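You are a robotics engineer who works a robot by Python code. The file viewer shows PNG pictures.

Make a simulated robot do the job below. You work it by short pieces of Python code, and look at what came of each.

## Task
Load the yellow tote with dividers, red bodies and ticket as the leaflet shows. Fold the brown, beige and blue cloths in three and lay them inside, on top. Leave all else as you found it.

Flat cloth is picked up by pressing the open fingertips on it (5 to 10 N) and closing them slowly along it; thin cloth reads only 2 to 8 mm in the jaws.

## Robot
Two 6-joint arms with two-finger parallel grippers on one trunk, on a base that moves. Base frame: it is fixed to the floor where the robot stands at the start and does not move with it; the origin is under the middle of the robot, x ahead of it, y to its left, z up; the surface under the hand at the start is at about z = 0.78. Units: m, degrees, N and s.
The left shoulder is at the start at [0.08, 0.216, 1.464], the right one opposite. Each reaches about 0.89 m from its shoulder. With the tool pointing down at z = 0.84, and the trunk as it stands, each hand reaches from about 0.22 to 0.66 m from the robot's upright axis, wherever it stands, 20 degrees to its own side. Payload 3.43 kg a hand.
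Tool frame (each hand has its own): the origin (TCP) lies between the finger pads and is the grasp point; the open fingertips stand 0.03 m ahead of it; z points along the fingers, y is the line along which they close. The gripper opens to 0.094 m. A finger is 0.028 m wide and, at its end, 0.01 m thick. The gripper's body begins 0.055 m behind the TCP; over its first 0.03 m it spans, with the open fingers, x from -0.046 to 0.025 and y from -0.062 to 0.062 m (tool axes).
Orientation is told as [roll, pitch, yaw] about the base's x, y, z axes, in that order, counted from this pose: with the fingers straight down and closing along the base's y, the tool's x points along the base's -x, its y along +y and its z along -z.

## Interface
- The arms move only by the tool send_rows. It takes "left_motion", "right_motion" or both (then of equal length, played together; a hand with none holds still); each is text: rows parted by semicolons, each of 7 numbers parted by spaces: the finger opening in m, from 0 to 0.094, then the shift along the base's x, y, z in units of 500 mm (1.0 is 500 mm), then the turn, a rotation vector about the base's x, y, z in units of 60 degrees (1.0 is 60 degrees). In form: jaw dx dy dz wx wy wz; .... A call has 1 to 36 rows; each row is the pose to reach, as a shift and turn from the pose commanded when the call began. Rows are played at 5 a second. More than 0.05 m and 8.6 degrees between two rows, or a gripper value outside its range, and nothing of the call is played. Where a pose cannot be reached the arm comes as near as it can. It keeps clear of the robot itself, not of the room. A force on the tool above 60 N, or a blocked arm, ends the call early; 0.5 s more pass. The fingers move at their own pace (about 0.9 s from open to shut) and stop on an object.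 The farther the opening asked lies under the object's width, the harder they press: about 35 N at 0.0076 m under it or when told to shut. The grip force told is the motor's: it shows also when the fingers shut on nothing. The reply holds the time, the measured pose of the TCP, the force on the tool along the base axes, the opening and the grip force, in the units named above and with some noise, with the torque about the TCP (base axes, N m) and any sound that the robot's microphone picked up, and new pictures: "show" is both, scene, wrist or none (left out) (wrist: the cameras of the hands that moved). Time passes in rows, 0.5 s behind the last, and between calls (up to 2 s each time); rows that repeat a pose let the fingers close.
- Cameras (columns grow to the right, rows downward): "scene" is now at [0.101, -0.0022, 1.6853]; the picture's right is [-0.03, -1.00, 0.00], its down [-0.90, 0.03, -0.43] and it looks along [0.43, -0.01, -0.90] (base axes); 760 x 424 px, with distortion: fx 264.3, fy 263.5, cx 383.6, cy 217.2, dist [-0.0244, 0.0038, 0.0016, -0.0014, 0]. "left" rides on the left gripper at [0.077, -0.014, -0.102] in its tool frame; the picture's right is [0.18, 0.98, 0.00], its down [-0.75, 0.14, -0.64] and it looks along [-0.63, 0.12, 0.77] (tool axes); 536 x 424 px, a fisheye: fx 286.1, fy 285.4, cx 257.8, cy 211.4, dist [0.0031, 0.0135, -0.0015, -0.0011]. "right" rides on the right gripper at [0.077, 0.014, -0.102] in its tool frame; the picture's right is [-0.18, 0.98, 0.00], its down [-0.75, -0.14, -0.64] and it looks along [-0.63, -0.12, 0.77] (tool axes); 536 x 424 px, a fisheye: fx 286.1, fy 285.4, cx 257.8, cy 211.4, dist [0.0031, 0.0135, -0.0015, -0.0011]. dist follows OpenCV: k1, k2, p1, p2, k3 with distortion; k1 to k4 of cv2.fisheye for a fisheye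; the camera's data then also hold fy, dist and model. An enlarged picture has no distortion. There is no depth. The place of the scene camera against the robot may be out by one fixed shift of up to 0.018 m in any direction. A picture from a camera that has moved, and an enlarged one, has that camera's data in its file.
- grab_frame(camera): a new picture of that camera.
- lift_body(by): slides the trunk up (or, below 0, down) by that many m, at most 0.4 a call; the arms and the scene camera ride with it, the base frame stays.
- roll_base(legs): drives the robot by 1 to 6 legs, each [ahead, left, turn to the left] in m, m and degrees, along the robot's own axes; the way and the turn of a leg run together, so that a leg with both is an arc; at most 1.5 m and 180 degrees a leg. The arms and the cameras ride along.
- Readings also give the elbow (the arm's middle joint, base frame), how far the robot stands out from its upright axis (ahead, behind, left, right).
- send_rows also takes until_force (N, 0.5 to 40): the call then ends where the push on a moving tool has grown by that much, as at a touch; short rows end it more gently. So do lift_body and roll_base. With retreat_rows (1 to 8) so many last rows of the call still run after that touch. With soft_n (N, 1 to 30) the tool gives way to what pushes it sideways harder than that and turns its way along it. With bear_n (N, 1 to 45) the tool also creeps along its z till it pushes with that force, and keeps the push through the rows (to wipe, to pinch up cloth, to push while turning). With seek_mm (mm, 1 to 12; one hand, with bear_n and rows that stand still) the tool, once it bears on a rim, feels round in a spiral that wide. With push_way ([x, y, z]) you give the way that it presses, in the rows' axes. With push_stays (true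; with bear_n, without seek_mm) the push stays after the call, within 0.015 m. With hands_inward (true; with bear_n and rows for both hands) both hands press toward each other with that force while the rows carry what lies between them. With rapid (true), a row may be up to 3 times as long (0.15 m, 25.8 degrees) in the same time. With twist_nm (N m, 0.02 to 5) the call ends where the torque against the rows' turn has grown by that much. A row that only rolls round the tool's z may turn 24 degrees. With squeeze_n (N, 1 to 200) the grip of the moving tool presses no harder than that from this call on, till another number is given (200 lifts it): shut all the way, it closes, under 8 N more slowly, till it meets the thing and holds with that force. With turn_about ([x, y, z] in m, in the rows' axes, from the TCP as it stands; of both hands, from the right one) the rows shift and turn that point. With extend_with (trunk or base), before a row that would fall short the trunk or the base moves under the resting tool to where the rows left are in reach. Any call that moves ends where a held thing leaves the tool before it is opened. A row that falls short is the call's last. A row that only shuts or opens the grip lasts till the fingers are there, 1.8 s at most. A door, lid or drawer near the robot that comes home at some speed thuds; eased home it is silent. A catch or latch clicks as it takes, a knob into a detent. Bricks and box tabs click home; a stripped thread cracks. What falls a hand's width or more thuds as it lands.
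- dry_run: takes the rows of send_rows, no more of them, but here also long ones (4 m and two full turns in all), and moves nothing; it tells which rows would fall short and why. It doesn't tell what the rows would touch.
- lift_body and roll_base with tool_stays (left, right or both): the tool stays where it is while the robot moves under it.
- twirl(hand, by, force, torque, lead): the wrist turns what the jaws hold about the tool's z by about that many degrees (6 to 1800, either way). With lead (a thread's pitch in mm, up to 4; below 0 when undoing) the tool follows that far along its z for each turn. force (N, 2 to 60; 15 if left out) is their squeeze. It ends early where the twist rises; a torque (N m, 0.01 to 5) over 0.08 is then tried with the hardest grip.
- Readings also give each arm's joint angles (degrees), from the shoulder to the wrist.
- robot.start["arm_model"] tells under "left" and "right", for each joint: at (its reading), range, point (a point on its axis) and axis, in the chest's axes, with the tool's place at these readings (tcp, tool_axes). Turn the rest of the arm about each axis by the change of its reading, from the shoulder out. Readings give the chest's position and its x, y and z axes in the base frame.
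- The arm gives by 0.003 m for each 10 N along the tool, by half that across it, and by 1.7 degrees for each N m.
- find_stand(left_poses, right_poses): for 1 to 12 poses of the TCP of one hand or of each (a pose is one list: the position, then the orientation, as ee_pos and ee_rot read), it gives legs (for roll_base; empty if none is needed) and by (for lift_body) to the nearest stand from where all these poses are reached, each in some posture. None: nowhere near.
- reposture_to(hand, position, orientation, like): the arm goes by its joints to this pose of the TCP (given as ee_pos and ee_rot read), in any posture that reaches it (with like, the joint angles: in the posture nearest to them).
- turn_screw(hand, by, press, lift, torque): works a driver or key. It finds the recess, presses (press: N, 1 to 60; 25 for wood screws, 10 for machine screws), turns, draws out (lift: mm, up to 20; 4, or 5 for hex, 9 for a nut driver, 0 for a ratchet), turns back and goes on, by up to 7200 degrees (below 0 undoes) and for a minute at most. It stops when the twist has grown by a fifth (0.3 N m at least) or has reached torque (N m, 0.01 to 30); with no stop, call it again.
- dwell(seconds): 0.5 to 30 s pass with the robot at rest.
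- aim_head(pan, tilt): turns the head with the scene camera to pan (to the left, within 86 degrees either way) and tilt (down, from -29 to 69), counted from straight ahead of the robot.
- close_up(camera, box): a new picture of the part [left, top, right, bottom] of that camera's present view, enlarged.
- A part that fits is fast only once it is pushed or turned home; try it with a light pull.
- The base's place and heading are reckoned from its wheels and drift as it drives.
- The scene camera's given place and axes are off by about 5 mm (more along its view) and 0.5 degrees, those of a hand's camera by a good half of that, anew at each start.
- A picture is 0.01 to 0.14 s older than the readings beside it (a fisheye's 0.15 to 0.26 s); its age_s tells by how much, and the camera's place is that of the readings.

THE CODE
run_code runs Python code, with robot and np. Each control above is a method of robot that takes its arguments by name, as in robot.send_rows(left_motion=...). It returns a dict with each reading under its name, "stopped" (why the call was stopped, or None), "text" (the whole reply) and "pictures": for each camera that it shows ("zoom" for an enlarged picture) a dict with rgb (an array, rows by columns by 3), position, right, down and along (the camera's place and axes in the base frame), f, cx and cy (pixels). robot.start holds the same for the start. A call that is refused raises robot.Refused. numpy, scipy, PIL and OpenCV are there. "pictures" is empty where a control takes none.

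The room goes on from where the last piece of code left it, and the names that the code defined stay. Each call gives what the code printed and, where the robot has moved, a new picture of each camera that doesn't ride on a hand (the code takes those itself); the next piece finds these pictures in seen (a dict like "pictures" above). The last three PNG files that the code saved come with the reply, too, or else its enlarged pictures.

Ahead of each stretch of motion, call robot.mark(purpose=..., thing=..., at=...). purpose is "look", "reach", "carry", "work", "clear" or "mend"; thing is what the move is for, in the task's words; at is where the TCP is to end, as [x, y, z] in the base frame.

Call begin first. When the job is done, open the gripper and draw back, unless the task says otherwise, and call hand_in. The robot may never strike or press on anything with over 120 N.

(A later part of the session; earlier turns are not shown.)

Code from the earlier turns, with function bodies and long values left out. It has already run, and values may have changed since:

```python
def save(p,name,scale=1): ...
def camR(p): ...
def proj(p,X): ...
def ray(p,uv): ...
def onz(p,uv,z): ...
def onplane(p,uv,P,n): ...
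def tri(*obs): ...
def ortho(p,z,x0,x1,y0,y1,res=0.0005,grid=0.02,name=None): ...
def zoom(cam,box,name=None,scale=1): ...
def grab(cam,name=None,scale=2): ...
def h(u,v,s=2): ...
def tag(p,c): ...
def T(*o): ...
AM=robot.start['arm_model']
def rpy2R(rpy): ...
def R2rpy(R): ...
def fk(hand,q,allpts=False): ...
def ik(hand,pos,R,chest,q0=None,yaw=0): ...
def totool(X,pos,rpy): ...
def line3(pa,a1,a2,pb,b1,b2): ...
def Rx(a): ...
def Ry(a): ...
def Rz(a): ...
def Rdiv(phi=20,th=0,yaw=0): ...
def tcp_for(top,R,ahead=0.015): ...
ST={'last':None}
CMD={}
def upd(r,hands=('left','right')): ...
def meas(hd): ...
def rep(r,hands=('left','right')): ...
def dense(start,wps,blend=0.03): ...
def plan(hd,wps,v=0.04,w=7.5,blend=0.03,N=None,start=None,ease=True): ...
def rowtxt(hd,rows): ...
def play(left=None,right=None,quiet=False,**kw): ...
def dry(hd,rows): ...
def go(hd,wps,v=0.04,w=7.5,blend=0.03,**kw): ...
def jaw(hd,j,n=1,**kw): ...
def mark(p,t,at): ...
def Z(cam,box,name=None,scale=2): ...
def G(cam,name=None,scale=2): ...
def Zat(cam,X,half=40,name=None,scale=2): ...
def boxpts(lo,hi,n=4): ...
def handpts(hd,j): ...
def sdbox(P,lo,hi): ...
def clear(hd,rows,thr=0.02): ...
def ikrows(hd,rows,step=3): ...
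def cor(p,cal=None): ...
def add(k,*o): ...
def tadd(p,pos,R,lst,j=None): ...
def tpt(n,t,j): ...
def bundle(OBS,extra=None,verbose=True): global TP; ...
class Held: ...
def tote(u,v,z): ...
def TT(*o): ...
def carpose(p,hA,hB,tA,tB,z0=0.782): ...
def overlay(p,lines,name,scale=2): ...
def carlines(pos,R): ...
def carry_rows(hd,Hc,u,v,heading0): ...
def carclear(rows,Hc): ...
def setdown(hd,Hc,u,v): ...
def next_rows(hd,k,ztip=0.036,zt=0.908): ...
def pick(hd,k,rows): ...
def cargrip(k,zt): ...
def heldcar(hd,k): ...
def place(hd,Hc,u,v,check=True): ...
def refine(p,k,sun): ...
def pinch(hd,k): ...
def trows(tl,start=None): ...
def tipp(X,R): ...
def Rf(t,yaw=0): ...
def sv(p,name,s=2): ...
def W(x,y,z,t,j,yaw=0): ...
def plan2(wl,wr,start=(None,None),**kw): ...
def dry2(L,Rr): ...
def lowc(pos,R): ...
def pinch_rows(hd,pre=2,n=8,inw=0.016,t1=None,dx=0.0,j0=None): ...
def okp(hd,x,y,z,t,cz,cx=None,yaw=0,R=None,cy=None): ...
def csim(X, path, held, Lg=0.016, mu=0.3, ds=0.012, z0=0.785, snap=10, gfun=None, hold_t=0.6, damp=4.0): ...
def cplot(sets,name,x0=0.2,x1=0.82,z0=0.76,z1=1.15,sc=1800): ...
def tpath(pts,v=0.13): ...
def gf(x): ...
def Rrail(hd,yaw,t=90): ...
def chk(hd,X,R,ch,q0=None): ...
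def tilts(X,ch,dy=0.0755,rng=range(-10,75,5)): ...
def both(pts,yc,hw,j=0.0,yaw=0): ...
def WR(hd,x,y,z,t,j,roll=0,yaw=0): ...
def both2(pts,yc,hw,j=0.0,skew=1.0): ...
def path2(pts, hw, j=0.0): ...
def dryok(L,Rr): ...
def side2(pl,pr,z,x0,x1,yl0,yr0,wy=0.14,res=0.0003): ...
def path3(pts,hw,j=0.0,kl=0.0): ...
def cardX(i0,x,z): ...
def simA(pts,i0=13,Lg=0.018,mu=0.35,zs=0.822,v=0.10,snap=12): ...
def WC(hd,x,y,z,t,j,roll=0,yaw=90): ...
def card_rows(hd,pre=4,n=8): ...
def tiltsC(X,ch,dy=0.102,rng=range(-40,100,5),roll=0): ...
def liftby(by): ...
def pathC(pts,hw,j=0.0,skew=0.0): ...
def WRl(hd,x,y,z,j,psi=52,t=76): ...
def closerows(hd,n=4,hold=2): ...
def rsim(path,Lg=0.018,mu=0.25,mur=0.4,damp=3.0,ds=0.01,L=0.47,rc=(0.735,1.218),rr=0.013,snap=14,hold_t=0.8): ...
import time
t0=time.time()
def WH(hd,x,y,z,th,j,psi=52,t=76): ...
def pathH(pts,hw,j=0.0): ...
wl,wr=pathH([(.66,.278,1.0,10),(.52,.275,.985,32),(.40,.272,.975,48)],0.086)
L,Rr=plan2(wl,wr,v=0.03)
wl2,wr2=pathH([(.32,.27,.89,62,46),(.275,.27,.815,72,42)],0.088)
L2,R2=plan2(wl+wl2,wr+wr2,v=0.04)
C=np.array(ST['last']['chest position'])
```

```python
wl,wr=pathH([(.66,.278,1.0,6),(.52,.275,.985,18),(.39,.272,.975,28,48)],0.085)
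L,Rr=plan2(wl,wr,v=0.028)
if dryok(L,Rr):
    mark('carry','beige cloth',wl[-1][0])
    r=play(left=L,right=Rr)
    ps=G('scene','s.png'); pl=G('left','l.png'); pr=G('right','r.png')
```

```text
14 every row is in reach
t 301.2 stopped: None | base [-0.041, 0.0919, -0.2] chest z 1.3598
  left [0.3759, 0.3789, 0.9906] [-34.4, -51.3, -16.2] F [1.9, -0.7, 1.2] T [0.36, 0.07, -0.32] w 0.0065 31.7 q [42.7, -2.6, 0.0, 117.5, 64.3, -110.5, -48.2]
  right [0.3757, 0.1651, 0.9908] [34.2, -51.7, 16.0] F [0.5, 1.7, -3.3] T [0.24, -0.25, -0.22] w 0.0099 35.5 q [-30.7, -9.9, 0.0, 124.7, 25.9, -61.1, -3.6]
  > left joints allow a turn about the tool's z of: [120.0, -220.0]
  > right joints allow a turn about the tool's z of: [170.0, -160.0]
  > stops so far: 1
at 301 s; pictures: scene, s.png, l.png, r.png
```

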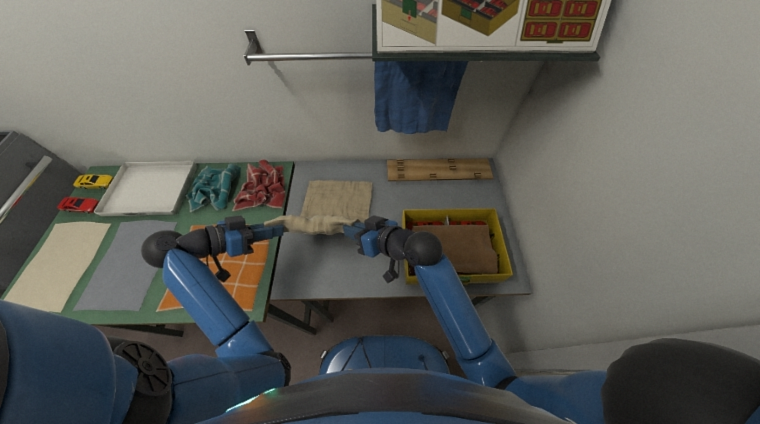

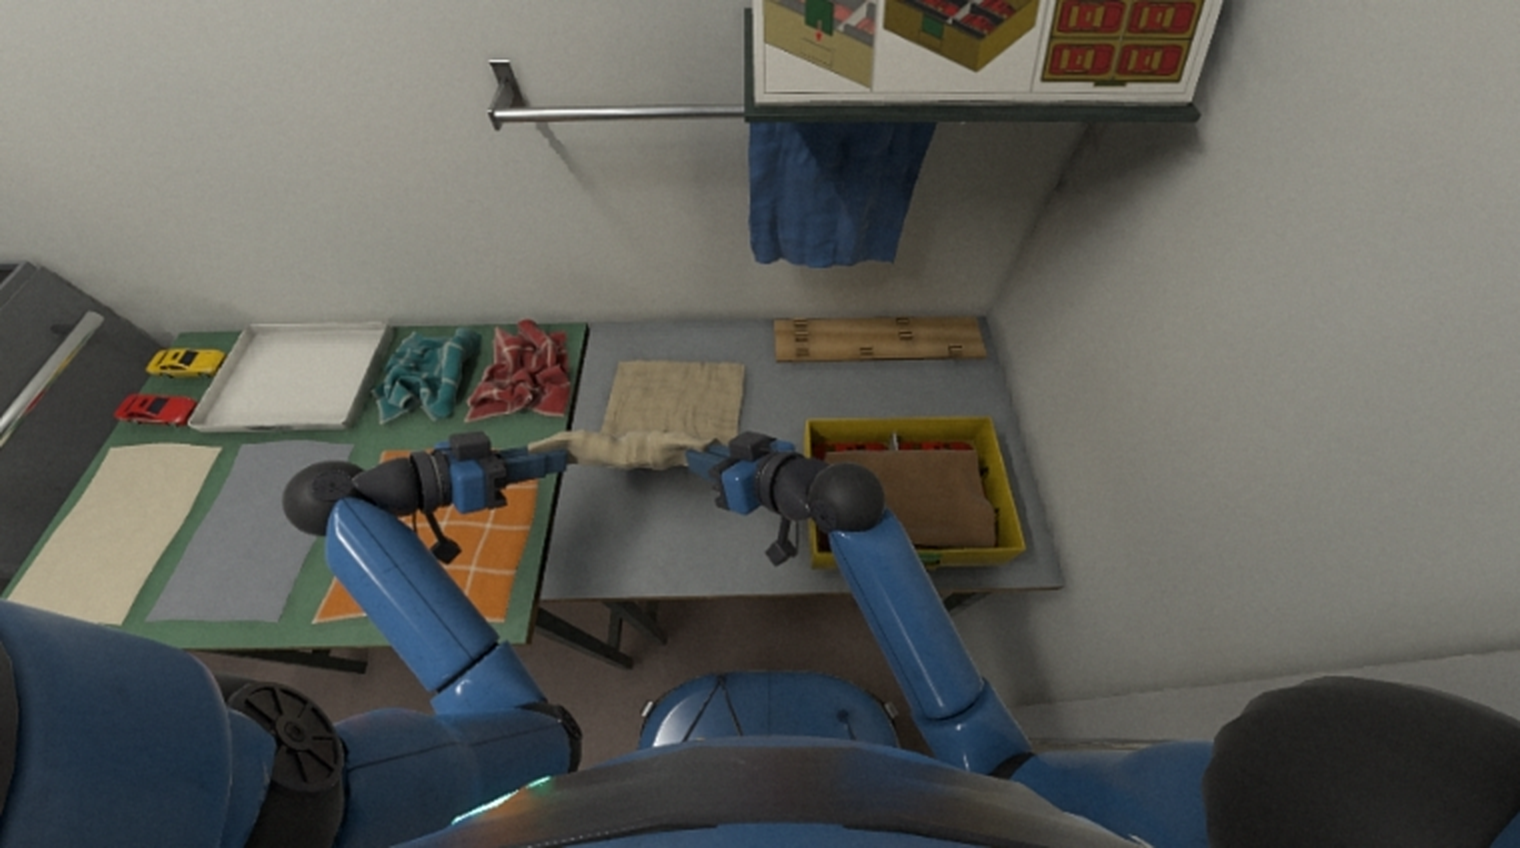

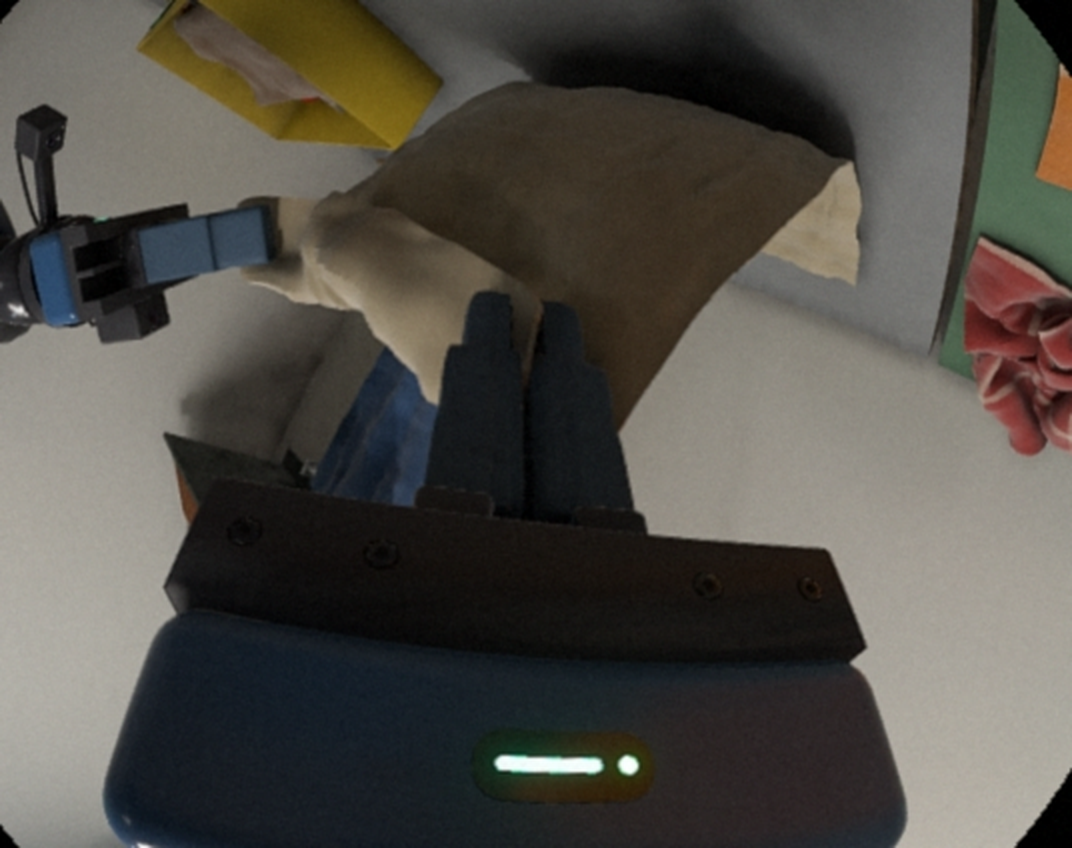

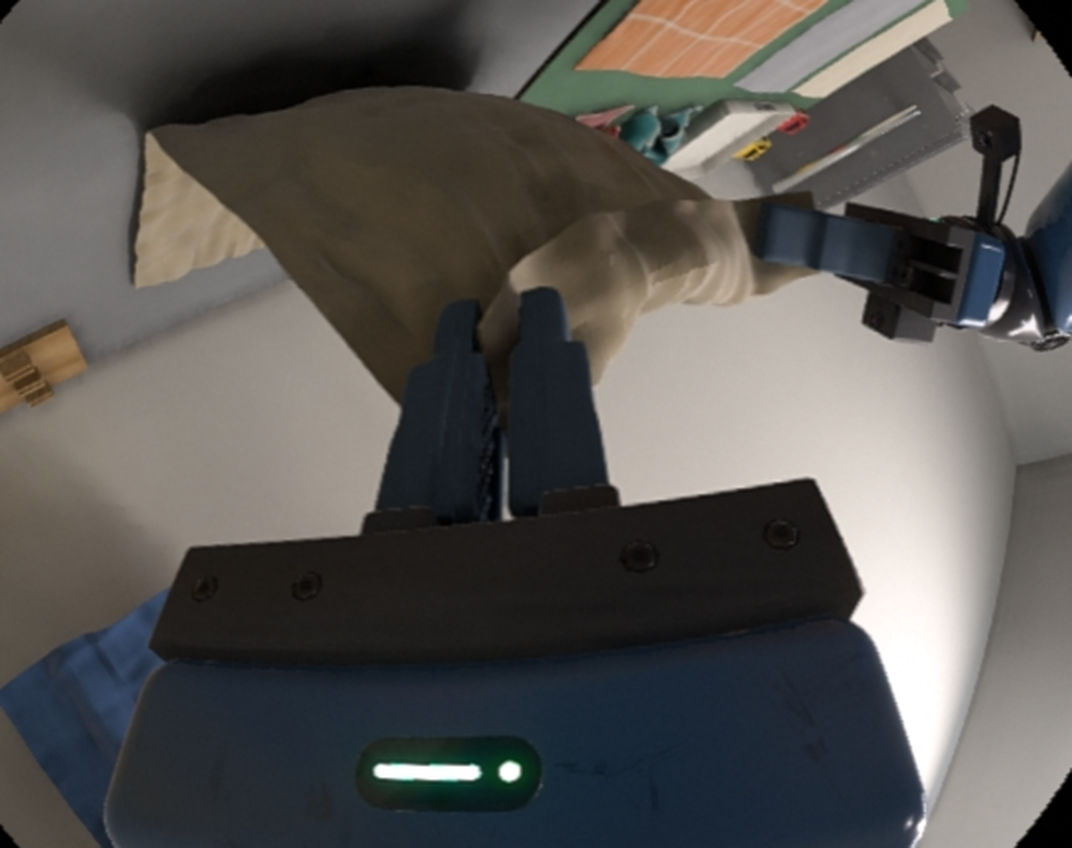

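```python
a=Z('scene',[280,160,400,250],'a.png')
b=Z('left',[360,60,460,160],'b.png'); c=Z('right',[50,50,150,150],'c.png')
for uv in ((619,361),(745,364),(603,430),(739,432)): print(onz(cor(ps),h(*uv),0.785).round(3))
print(onz(cor(pl),h(857,283),0.785).round(3),onz(cor(pr),h(134,287),0.785).round(3))
```

```text
[0.692 0.375 0.785]
[0.684 0.138 0.785]
[0.542 0.382 0.785]
[0.537 0.145 0.785]
[0.688 0.372 0.785] [0.685 0.14  0.785]
at 301 s; pictures: a.png, b.png, c.png
```

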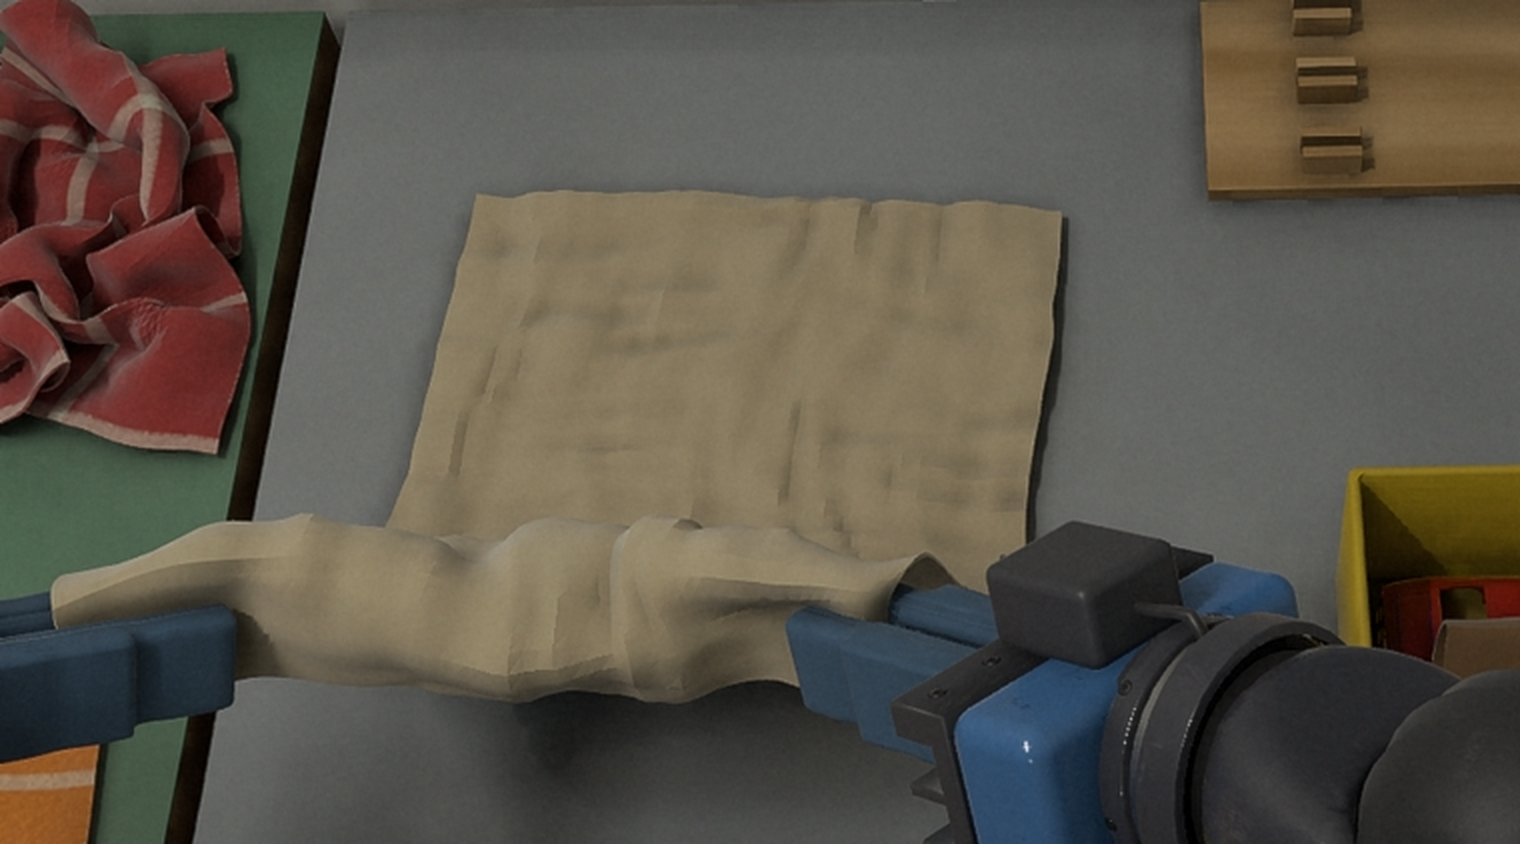

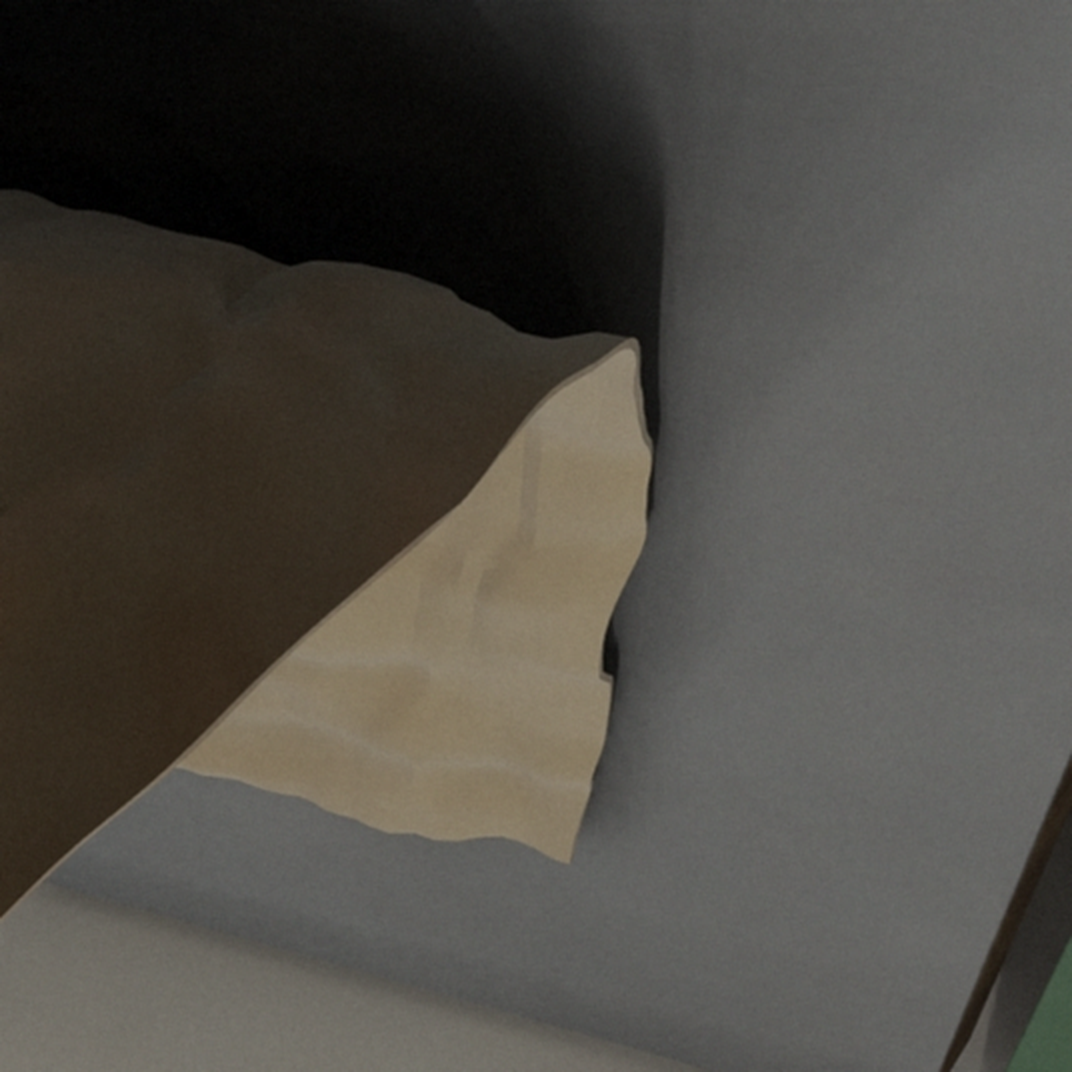

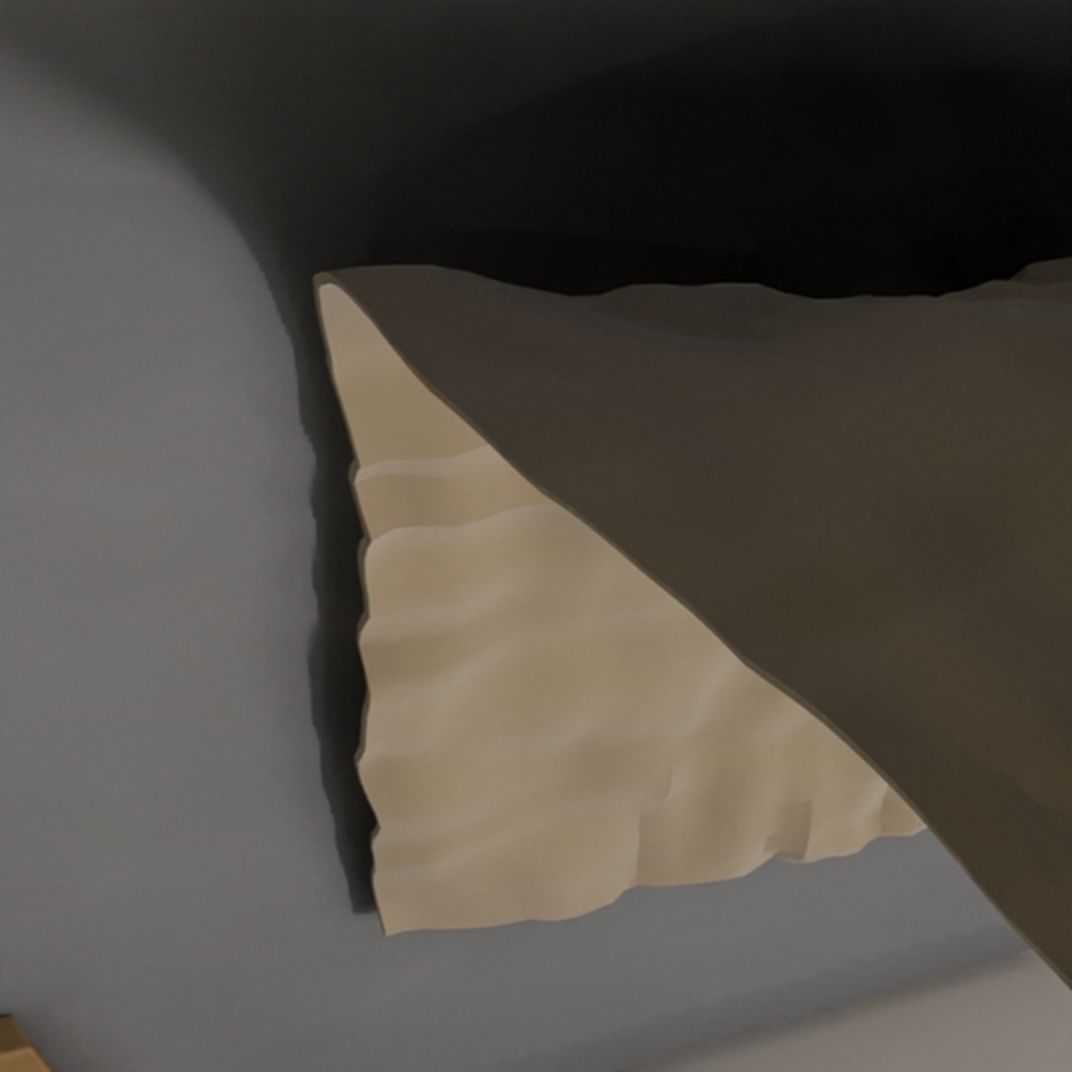

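```python
wl,wr=pathH([(.315,.272,.895,36,45),(.245,.273,.812,50,42)],0.086)
L,Rr=plan2(wl,wr,v=0.028)
# release
L+=[[L[-1][0],L[-1][1],0.026]]*3; Rr+=[[Rr[-1][0],Rr[-1][1],0.026]]*3
wl3,wr3=pathH([(.243,.273,.822,50,42)],0.128,0.03)
L3,R3=plan2(wl3,wr3,start=(L[-1],Rr[-1]),v=0.02,ease=False)
ok=dryok(L+L3,Rr+R3)
wl4=[wl3[0],WC('left',.33,.40,.90,10,.038,20,50),WC('left',.47,.375,.885,0,.038,0,85),WC('left',.538,.364,.83,0,.038)]
wr4=[wr3[0],WC('right',.33,.145,.90,10,.038,20,50),WC('right',.47,.155,.885,0,.038,0,85),WC('right',.535,.162,.83,0,.038)]
L4,R4=plan2(wl4,wr4,start=(L[-1],Rr[-1]),v=[0.02,0.04,0.04,0.035])
print(len(L),len(L4)); dryok(L+L4,Rr+R4)
for hd,rows in (('left',L4),('right',R4)):
    print(hd,[ (np.round(p+R@np.array([0.077,0,-0.102]),3).tolist()) for p,R,j in rows[::3]])
```

```text
15 left hand would fall short: row 5, 6, 7, 8, 9, 10, 11, 12, 13, 14, 15 (row 5: the arm would meet the robot's body; short by 0.007 m and 1.0 degrees; the last pose is in reach with the trunk moved by 0.05 m; with extend_with the robot looks for a place from which the rows are in reach)
12 17
29 left hand would fall short: row 5, 6, 7, 8, 9, 10, 11, 12, 13, 14, 15, 16, 17, 18, 19, 20, 21, 22, 23, 24, 25 (row 5: the arm would meet the robot's body; short by 0.007 m and 1.0 degrees; another posture of the arm reaches the last pose; with extend_with the robot looks for a place from which the rows are in reach)
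left [[0.142, 0.467, 0.87], [0.175, 0.501, 0.911], [0.245, 0.498, 0.979], [0.342, 0.485, 1.004], [0.445, 0.458, 1.014], [0.528, 0.442, 0.969]]
right [[0.142, 0.079, 0.87], [0.174, 0.044, 0.911], [0.245, 0.047, 0.978], [0.341, 0.054, 1.004], [0.443, 0.073, 1.014], [0.525, 0.084, 0.969]]
at 301 s; pictures: scene
```

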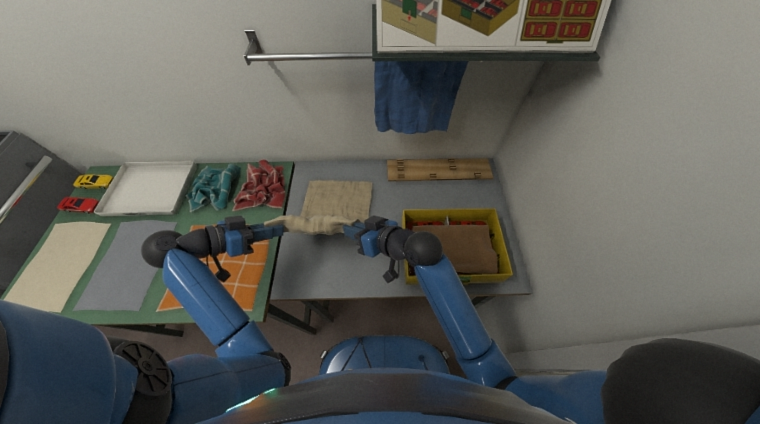

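```python
for xe,th,psi in ((.245,55,52),(.245,45,60),(.27,50,48),(.27,55,52),(.29,50,48),(.29,45,45),(.31,45,45)):
    wl,wr=pathH([((.39+xe)/2+.005,.272,.89,(28+th)/2-3,(48+psi)/2),(xe,.273,.812,th,psi)],0.086)
    L,Rr=plan2(wl,wr,v=0.028);print(xe,th,psi,end=' ');dryok(L,Rr)
print(ST['last']['left_elbow'] if 'left_elbow' in ST['last'] else [k for k in ST['last']])
```

```text
0.245 55 52 9 left hand would fall short: row 4, 5, 6, 7, 8, 9 (row 4: joint 5 at its end (1 is at the shoulder); short by 0.007 m and 1.0 degrees; the last pose is in reach with the trunk moved by 0.05 m; with extend_with the robot looks for a place from which the rows are in reach)
0.245 45 60 9 left hand would fall short: row 4, 5, 6, 7, 8, 9 (row 4: joint 5 at its end (1 is at the shoulder); short by 0.017 m and 2.0 degrees; the last pose is in reach with the trunk moved by 0.1 m; with extend_with the robot looks for a place from which the rows are in reach)
0.27 50 48 9 every row is in reach
0.27 55 52 9 left hand would fall short: row 5, 6, 7, 8, 9 (row 5: joint 5 at its end (1 is at the shoulder); short by 0.008 m and 1.0 degrees; the last pose is in reach with the trunk moved by 0.05 m; with extend_with the robot looks for a place from which the rows are in reach)
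0.29 50 48 8 every row is in reach
0.29 45 45 8 every row is in reach
0.31 45 45 8 every row is in reach
[0.057, 0.322, 0.996]
at 301 s; pictures: scene
```

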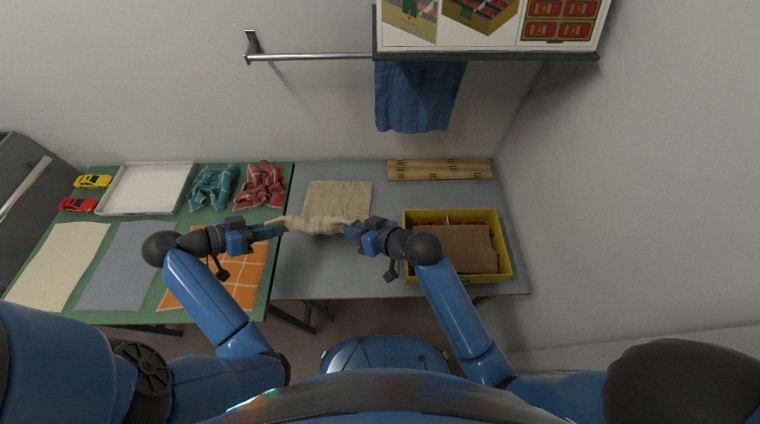

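```python
wl,wr=pathH([(.335,.272,.89,36,48),(.268,.273,.812,50,48)],0.086)
L,Rr=plan2(wl,wr,v=0.028)
L+=[[L[-1][0],L[-1][1],0.026]]*3; Rr+=[[Rr[-1][0],Rr[-1][1],0.026]]*3
wl3,wr3=pathH([(.268,.273,.824,47,44)],0.128,0.03)
wl4=[wl3[0],WC('left',.35,.40,.895,10,.038,18,40),WC('left',.47,.375,.885,0,.038,0,82),WC('left',.538,.364,.83,0,.038)]
wr4=[wr3[0],WC('right',.35,.15,.895,10,.038,18,40),WC('right',.47,.158,.885,0,.038,0,82),WC('right',.535,.162,.83,0,.038)]
L4,R4=plan2(wl4,wr4,start=(L[-1],Rr[-1]),v=[0.02,0.04,0.04,0.035])
print(len(L),len(L4))
if dryok(L+L4,Rr+R4):
    mark('carry','beige cloth',L[-1][0]); r=play(left=L,right=Rr)
    ps=G('scene','s.png'); pl=G('left','l.png'); pr=G('right','r.png')
```

```text
12 17
29 left hand would fall short: row 9, 10, 11, 13, 14, 15, 18, 19, 20, 21, 22, 23, 24 (row 9: joint 5 at its end (1 is at the shoulder); short by 0.009 m and 1.0 degrees; another posture of the arm reaches the last pose; with extend_with the robot looks for a place from which the rows are in reach)
at 301 s; pictures: scene
```

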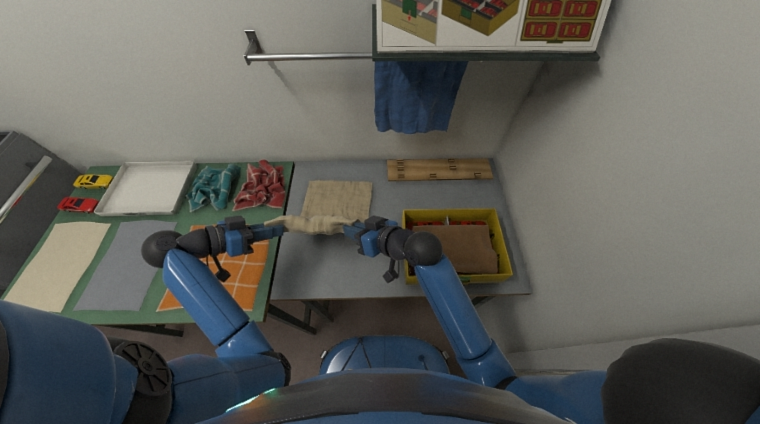

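```python
def qs(hd,rows,step=1,C=None):
    C=np.array(ST['last']['chest position']) if C is None else C;q=ST['last'][hd+'_joint angles'];o=[]
    for p,R,j in rows:
        q,e=ik(hd,p,R,C,q);o.append((q[[0,1,3,4,5,6]].round(0).astype(int).tolist(),round(float(e),1)))
    for i in range(0,len(o),step): print(i+1,o[i])
wl,wr=pathH([(.335,.272,.89,34,46),(.272,.273,.812,46,45)],0.086)
L,Rr=plan2(wl,wr,v=0.028)
L+=[[L[-1][0],L[-1][1],0.026]]*3; Rr+=[[Rr[-1][0],Rr[-1][1],0.026]]*3
wl3,wr3=pathH([(.274,.273,.824,44,41)],0.128,0.03)
wl4=[wl3[0],WC('left',.36,.40,.885,26,.038,18,30),WC('left',.48,.375,.875,12,.038,4,75),WC('left',.538,.364,.83,0,.038)]
wr4=[wr3[0],WC('right',.36,.15,.885,26,.038,18,30),WC('right',.48,.158,.875,12,.038,4,75),WC('right',.535,.162,.83,0,.038)]
L4,R4=plan2(wl4,wr4,start=(L[-1],Rr[-1]),v=[0.02,0.04,0.04,0.035])
qs('left',L+L4)
dryok(L+L4,Rr+R4)
```

```text
1 ([43, -4, 117, 63, -110, -50], 0.0)
2 ([44, -6, 116, 61, -110, -53], 0.0)
3 ([46, -8, 114, 59, -110, -56], 0.0)
4 ([47, -10, 113, 57, -110, -59], 0.0)
5 ([49, -11, 111, 55, -111, -61], 0.0)
6 ([50, -12, 110, 52, -111, -63], 0.0)
7 ([51, -13, 108, 49, -112, -65], 0.0)
8 ([52, -14, 106, 46, -112, -66], 0.0)
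9 ([53, -14, 105, 45, -112, -67], 0.0)
10 ([53, -14, 105, 45, -112, -67], 0.0)
11 ([53, -14, 105, 45, -112, -67], 0.0)
12 ([53, -14, 105, 45, -112, -67], 0.0)
13 ([54, -13, 105, 45, -113, -67], 0.0)
14 ([57, -12, 106, 45, -113, -68], 0.0)
15 ([55, -12, 109, 43, -111, -67], 0.0)
16 ([49, -13, 116, 40, -107, -63], 0.0)
17 ([43, -13, 121, 35, -102, -58], 0.0)
18 ([36, -12, 124, 29, -98, -54], 0.0)
19 ([32, -9, 123, 26, -100, -57], 0.0)
20 ([28, -6, 121, 23, -101, -60], 0.0)
21 ([24, -3, 118, 20, -102, -64], 0.0)
22 ([21, 0, 116, 17, -102, -68], 0.0)
23 ([18, 3, 113, 14, -103, -73], 0.0)
24 ([15, 5, 110, 11, -103, -78], 0.0)
25 ([13, 8, 106, 8, -103, -83], 0.0)
26 ([11, 12, 99, 5, -103, -87], 0.0)
27 ([9, 17, 90, 3, -102, -91], 0.0)
28 ([7, 22, 81, 1, -101, -95], 0.0)
29 ([6, 24, 76, 0, -100, -96], 0.0)
29 left hand would fall short: row 7, 8, 9, 10, 11, 12, 13 (row 7: the arm would meet the robot's body; short by 0.007 m and 1.0 degrees; another posture of the arm reaches the last pose; with extend_with the robot looks for a place from which the rows are in reach)
at 301 s; pictures: scene
```

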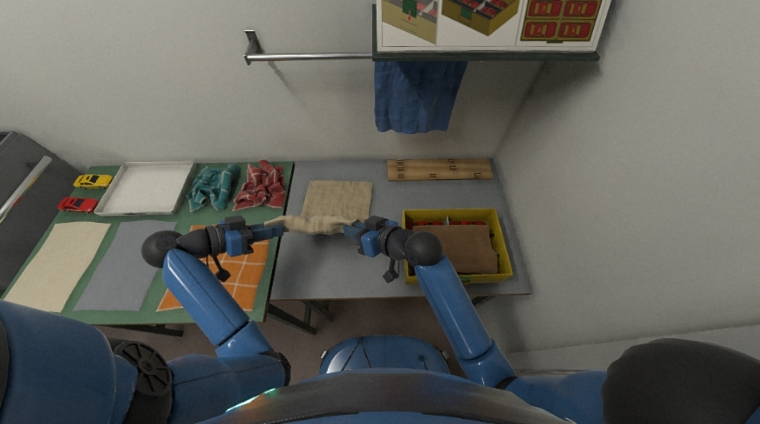

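```python
wl,wr=pathH([(.342,.272,.89,34,46),(.288,.273,.814,46,45)],0.086)
L,Rr=plan2(wl,wr,v=0.028)
L+=[[L[-1][0],L[-1][1],0.026]]*3; Rr+=[[Rr[-1][0],Rr[-1][1],0.026]]*3
wl3,wr3=pathH([(.289,.273,.826,44,41)],0.128,0.03)
wl4=[wl3[0],WC('left',.37,.40,.885,26,.038,18,30),WC('left',.48,.375,.875,12,.038,4,75),WC('left',.538,.364,.83,0,.038)]
wr4=[wr3[0],WC('right',.37,.15,.885,26,.038,18,30),WC('right',.48,.158,.875,12,.038,4,75),WC('right',.535,.162,.83,0,.038)]
L4,R4=plan2(wl4,wr4,start=(L[-1],Rr[-1]),v=[0.02,0.04,0.04,0.035])
if dryok(L+L4,Rr+R4):
    mark('carry','beige cloth',L[-1][0]); r=play(left=L,right=Rr)
    ps=G('scene','s.png'); pl=G('left','l.png'); pr=G('right','r.png')
```

```text
28 every row is in reach
t 304.1 stopped: None | base [-0.041, 0.0919, -0.2] chest z 1.3598
  left [0.2784, 0.3796, 0.8343] [-37.6, -33.4, -11.4] F [1.4, 0.8, 2.2] T [0.2, 0.12, -0.31] w 0.0263 0.1 q [50.9, -12.8, 0.0, 104.4, 45.9, -110.6, -64.3]
  right [0.278, 0.1666, 0.834] [37.6, -33.5, 11.3] F [0.1, 2.0, -2.7] T [0.0, -0.03, -0.21] w 0.0259 0.0 q [-40.8, -19.7, 0.0, 109.7, 25.8, -47.2, 7.2]
  > left joints allow a turn about the tool's z of: [100.0, -230.0]
  > right joints allow a turn about the tool's z of: [160.0, -180.0]
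  > stops so far: 1
at 304 s; pictures: scene, s.png, l.png, r.png
```

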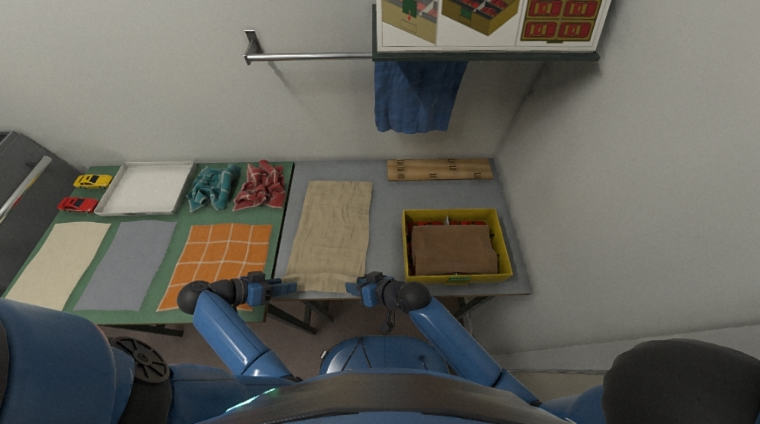

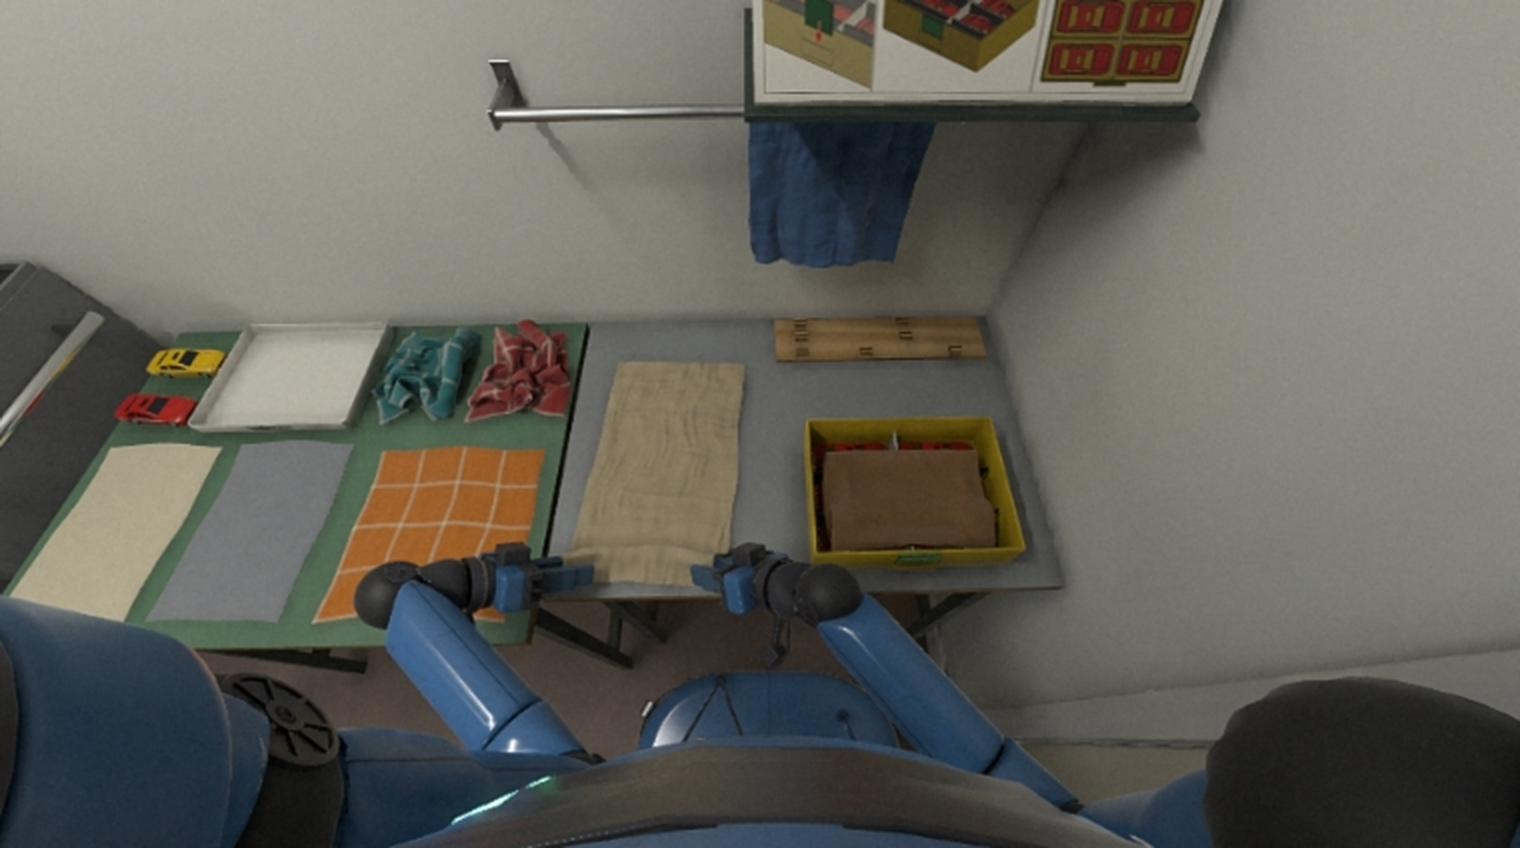

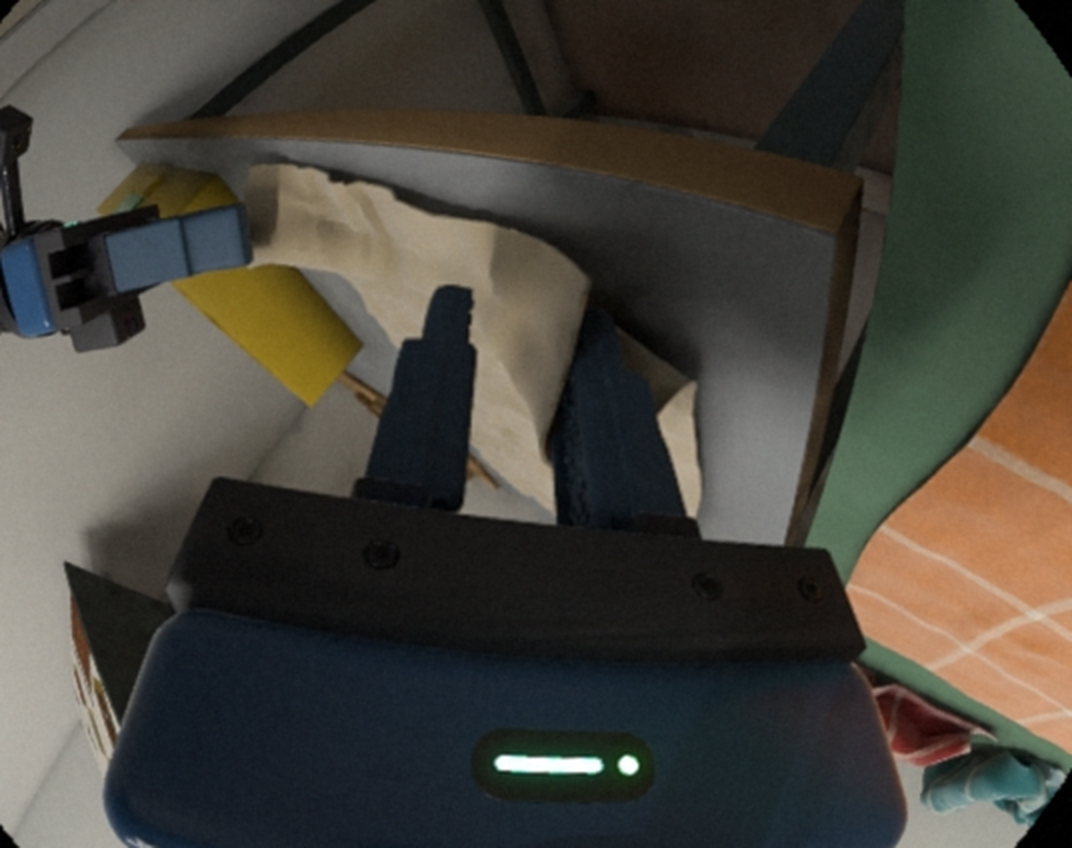

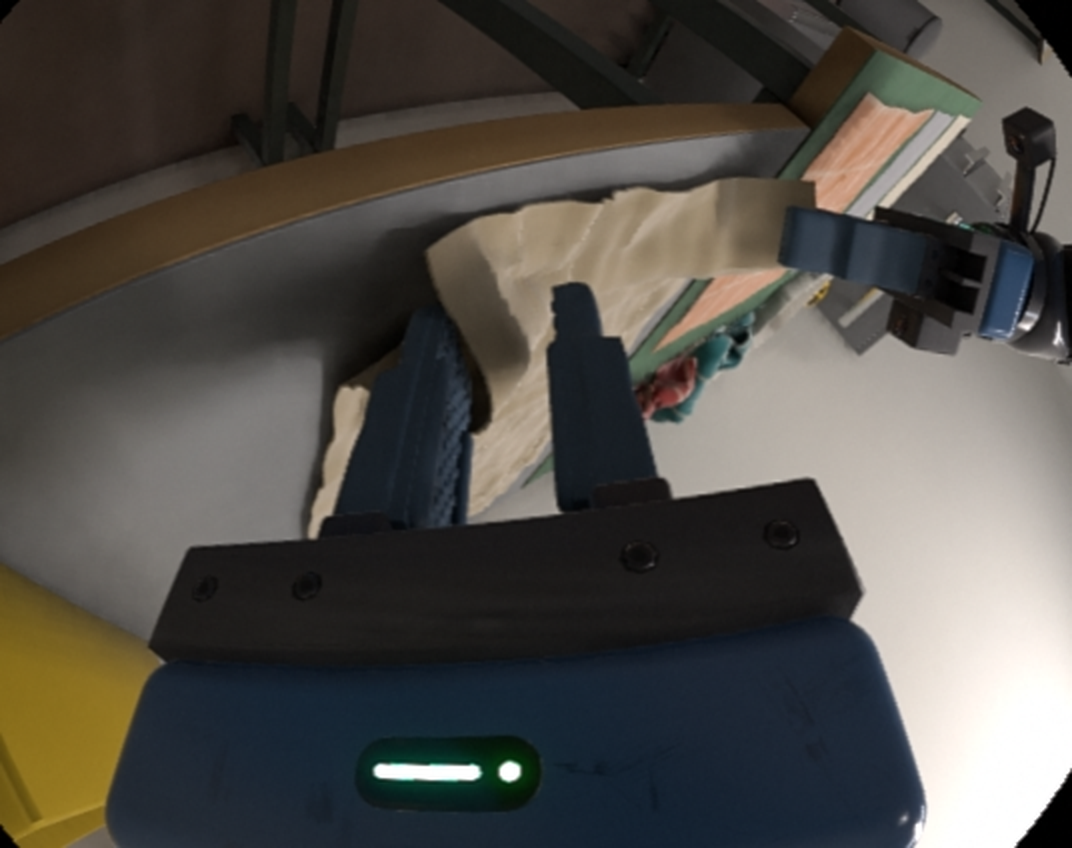

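```python
wl3,wr3=pathH([(.289,.273,.826,44,41)],0.132,0.03)
wl4=[wl3[0],WC('left',.365,.408,.888,26,.038,18,30),WC('left',.48,.375,.875,12,.038,4,75),WC('left',.538,.364,.83,0,.038)]
wr4=[wr3[0],WC('right',.365,.138,.888,26,.038,18,30),WC('right',.48,.158,.875,12,.038,4,75),WC('right',.535,.162,.83,0,.038)]
L4,R4=plan2(wl4,wr4,v=[0.02,0.04,0.04,0.035],blend=0.015)
if dryok(L4,R4):
    mark('reach','beige cloth',L4[-1][0]); r=play(left=L4,right=R4)
    ps=G('scene','s.png'); pl=G('left','l.png'); pr=G('right','r.png')
```

```text
17 every row is in reach
t 308.1 stopped: None | base [-0.041, 0.0918, -0.2] chest z 1.3598
  left [0.5366, 0.3635, 0.8608] [-0.1, -0.2, -89.6] F [0.7, 0.1, 0.6] T [0.04, 0.14, -0.17] w 0.0373 0.1 q [6.8, 23.8, 0.0, 76.9, 0.2, -100.9, -96.1]
  right [0.5344, 0.1623, 0.8605] [-0.1, -0.3, 89.8] F [-0.3, -1.7, -0.8] T [0.29, -0.12, -0.01] w 0.038 0.1 q [-30.2, 38.0, 0.0, 52.9, 0.2, -90.7, -59.9]
  > left joints allow a turn about the tool's z of: [70.0, -260.0]
  > right joints allow a turn about the tool's z of: [230.0, -110.0]
  > stops so far: 1
at 308 s; pictures: scene, s.png, l.png, r.png
```

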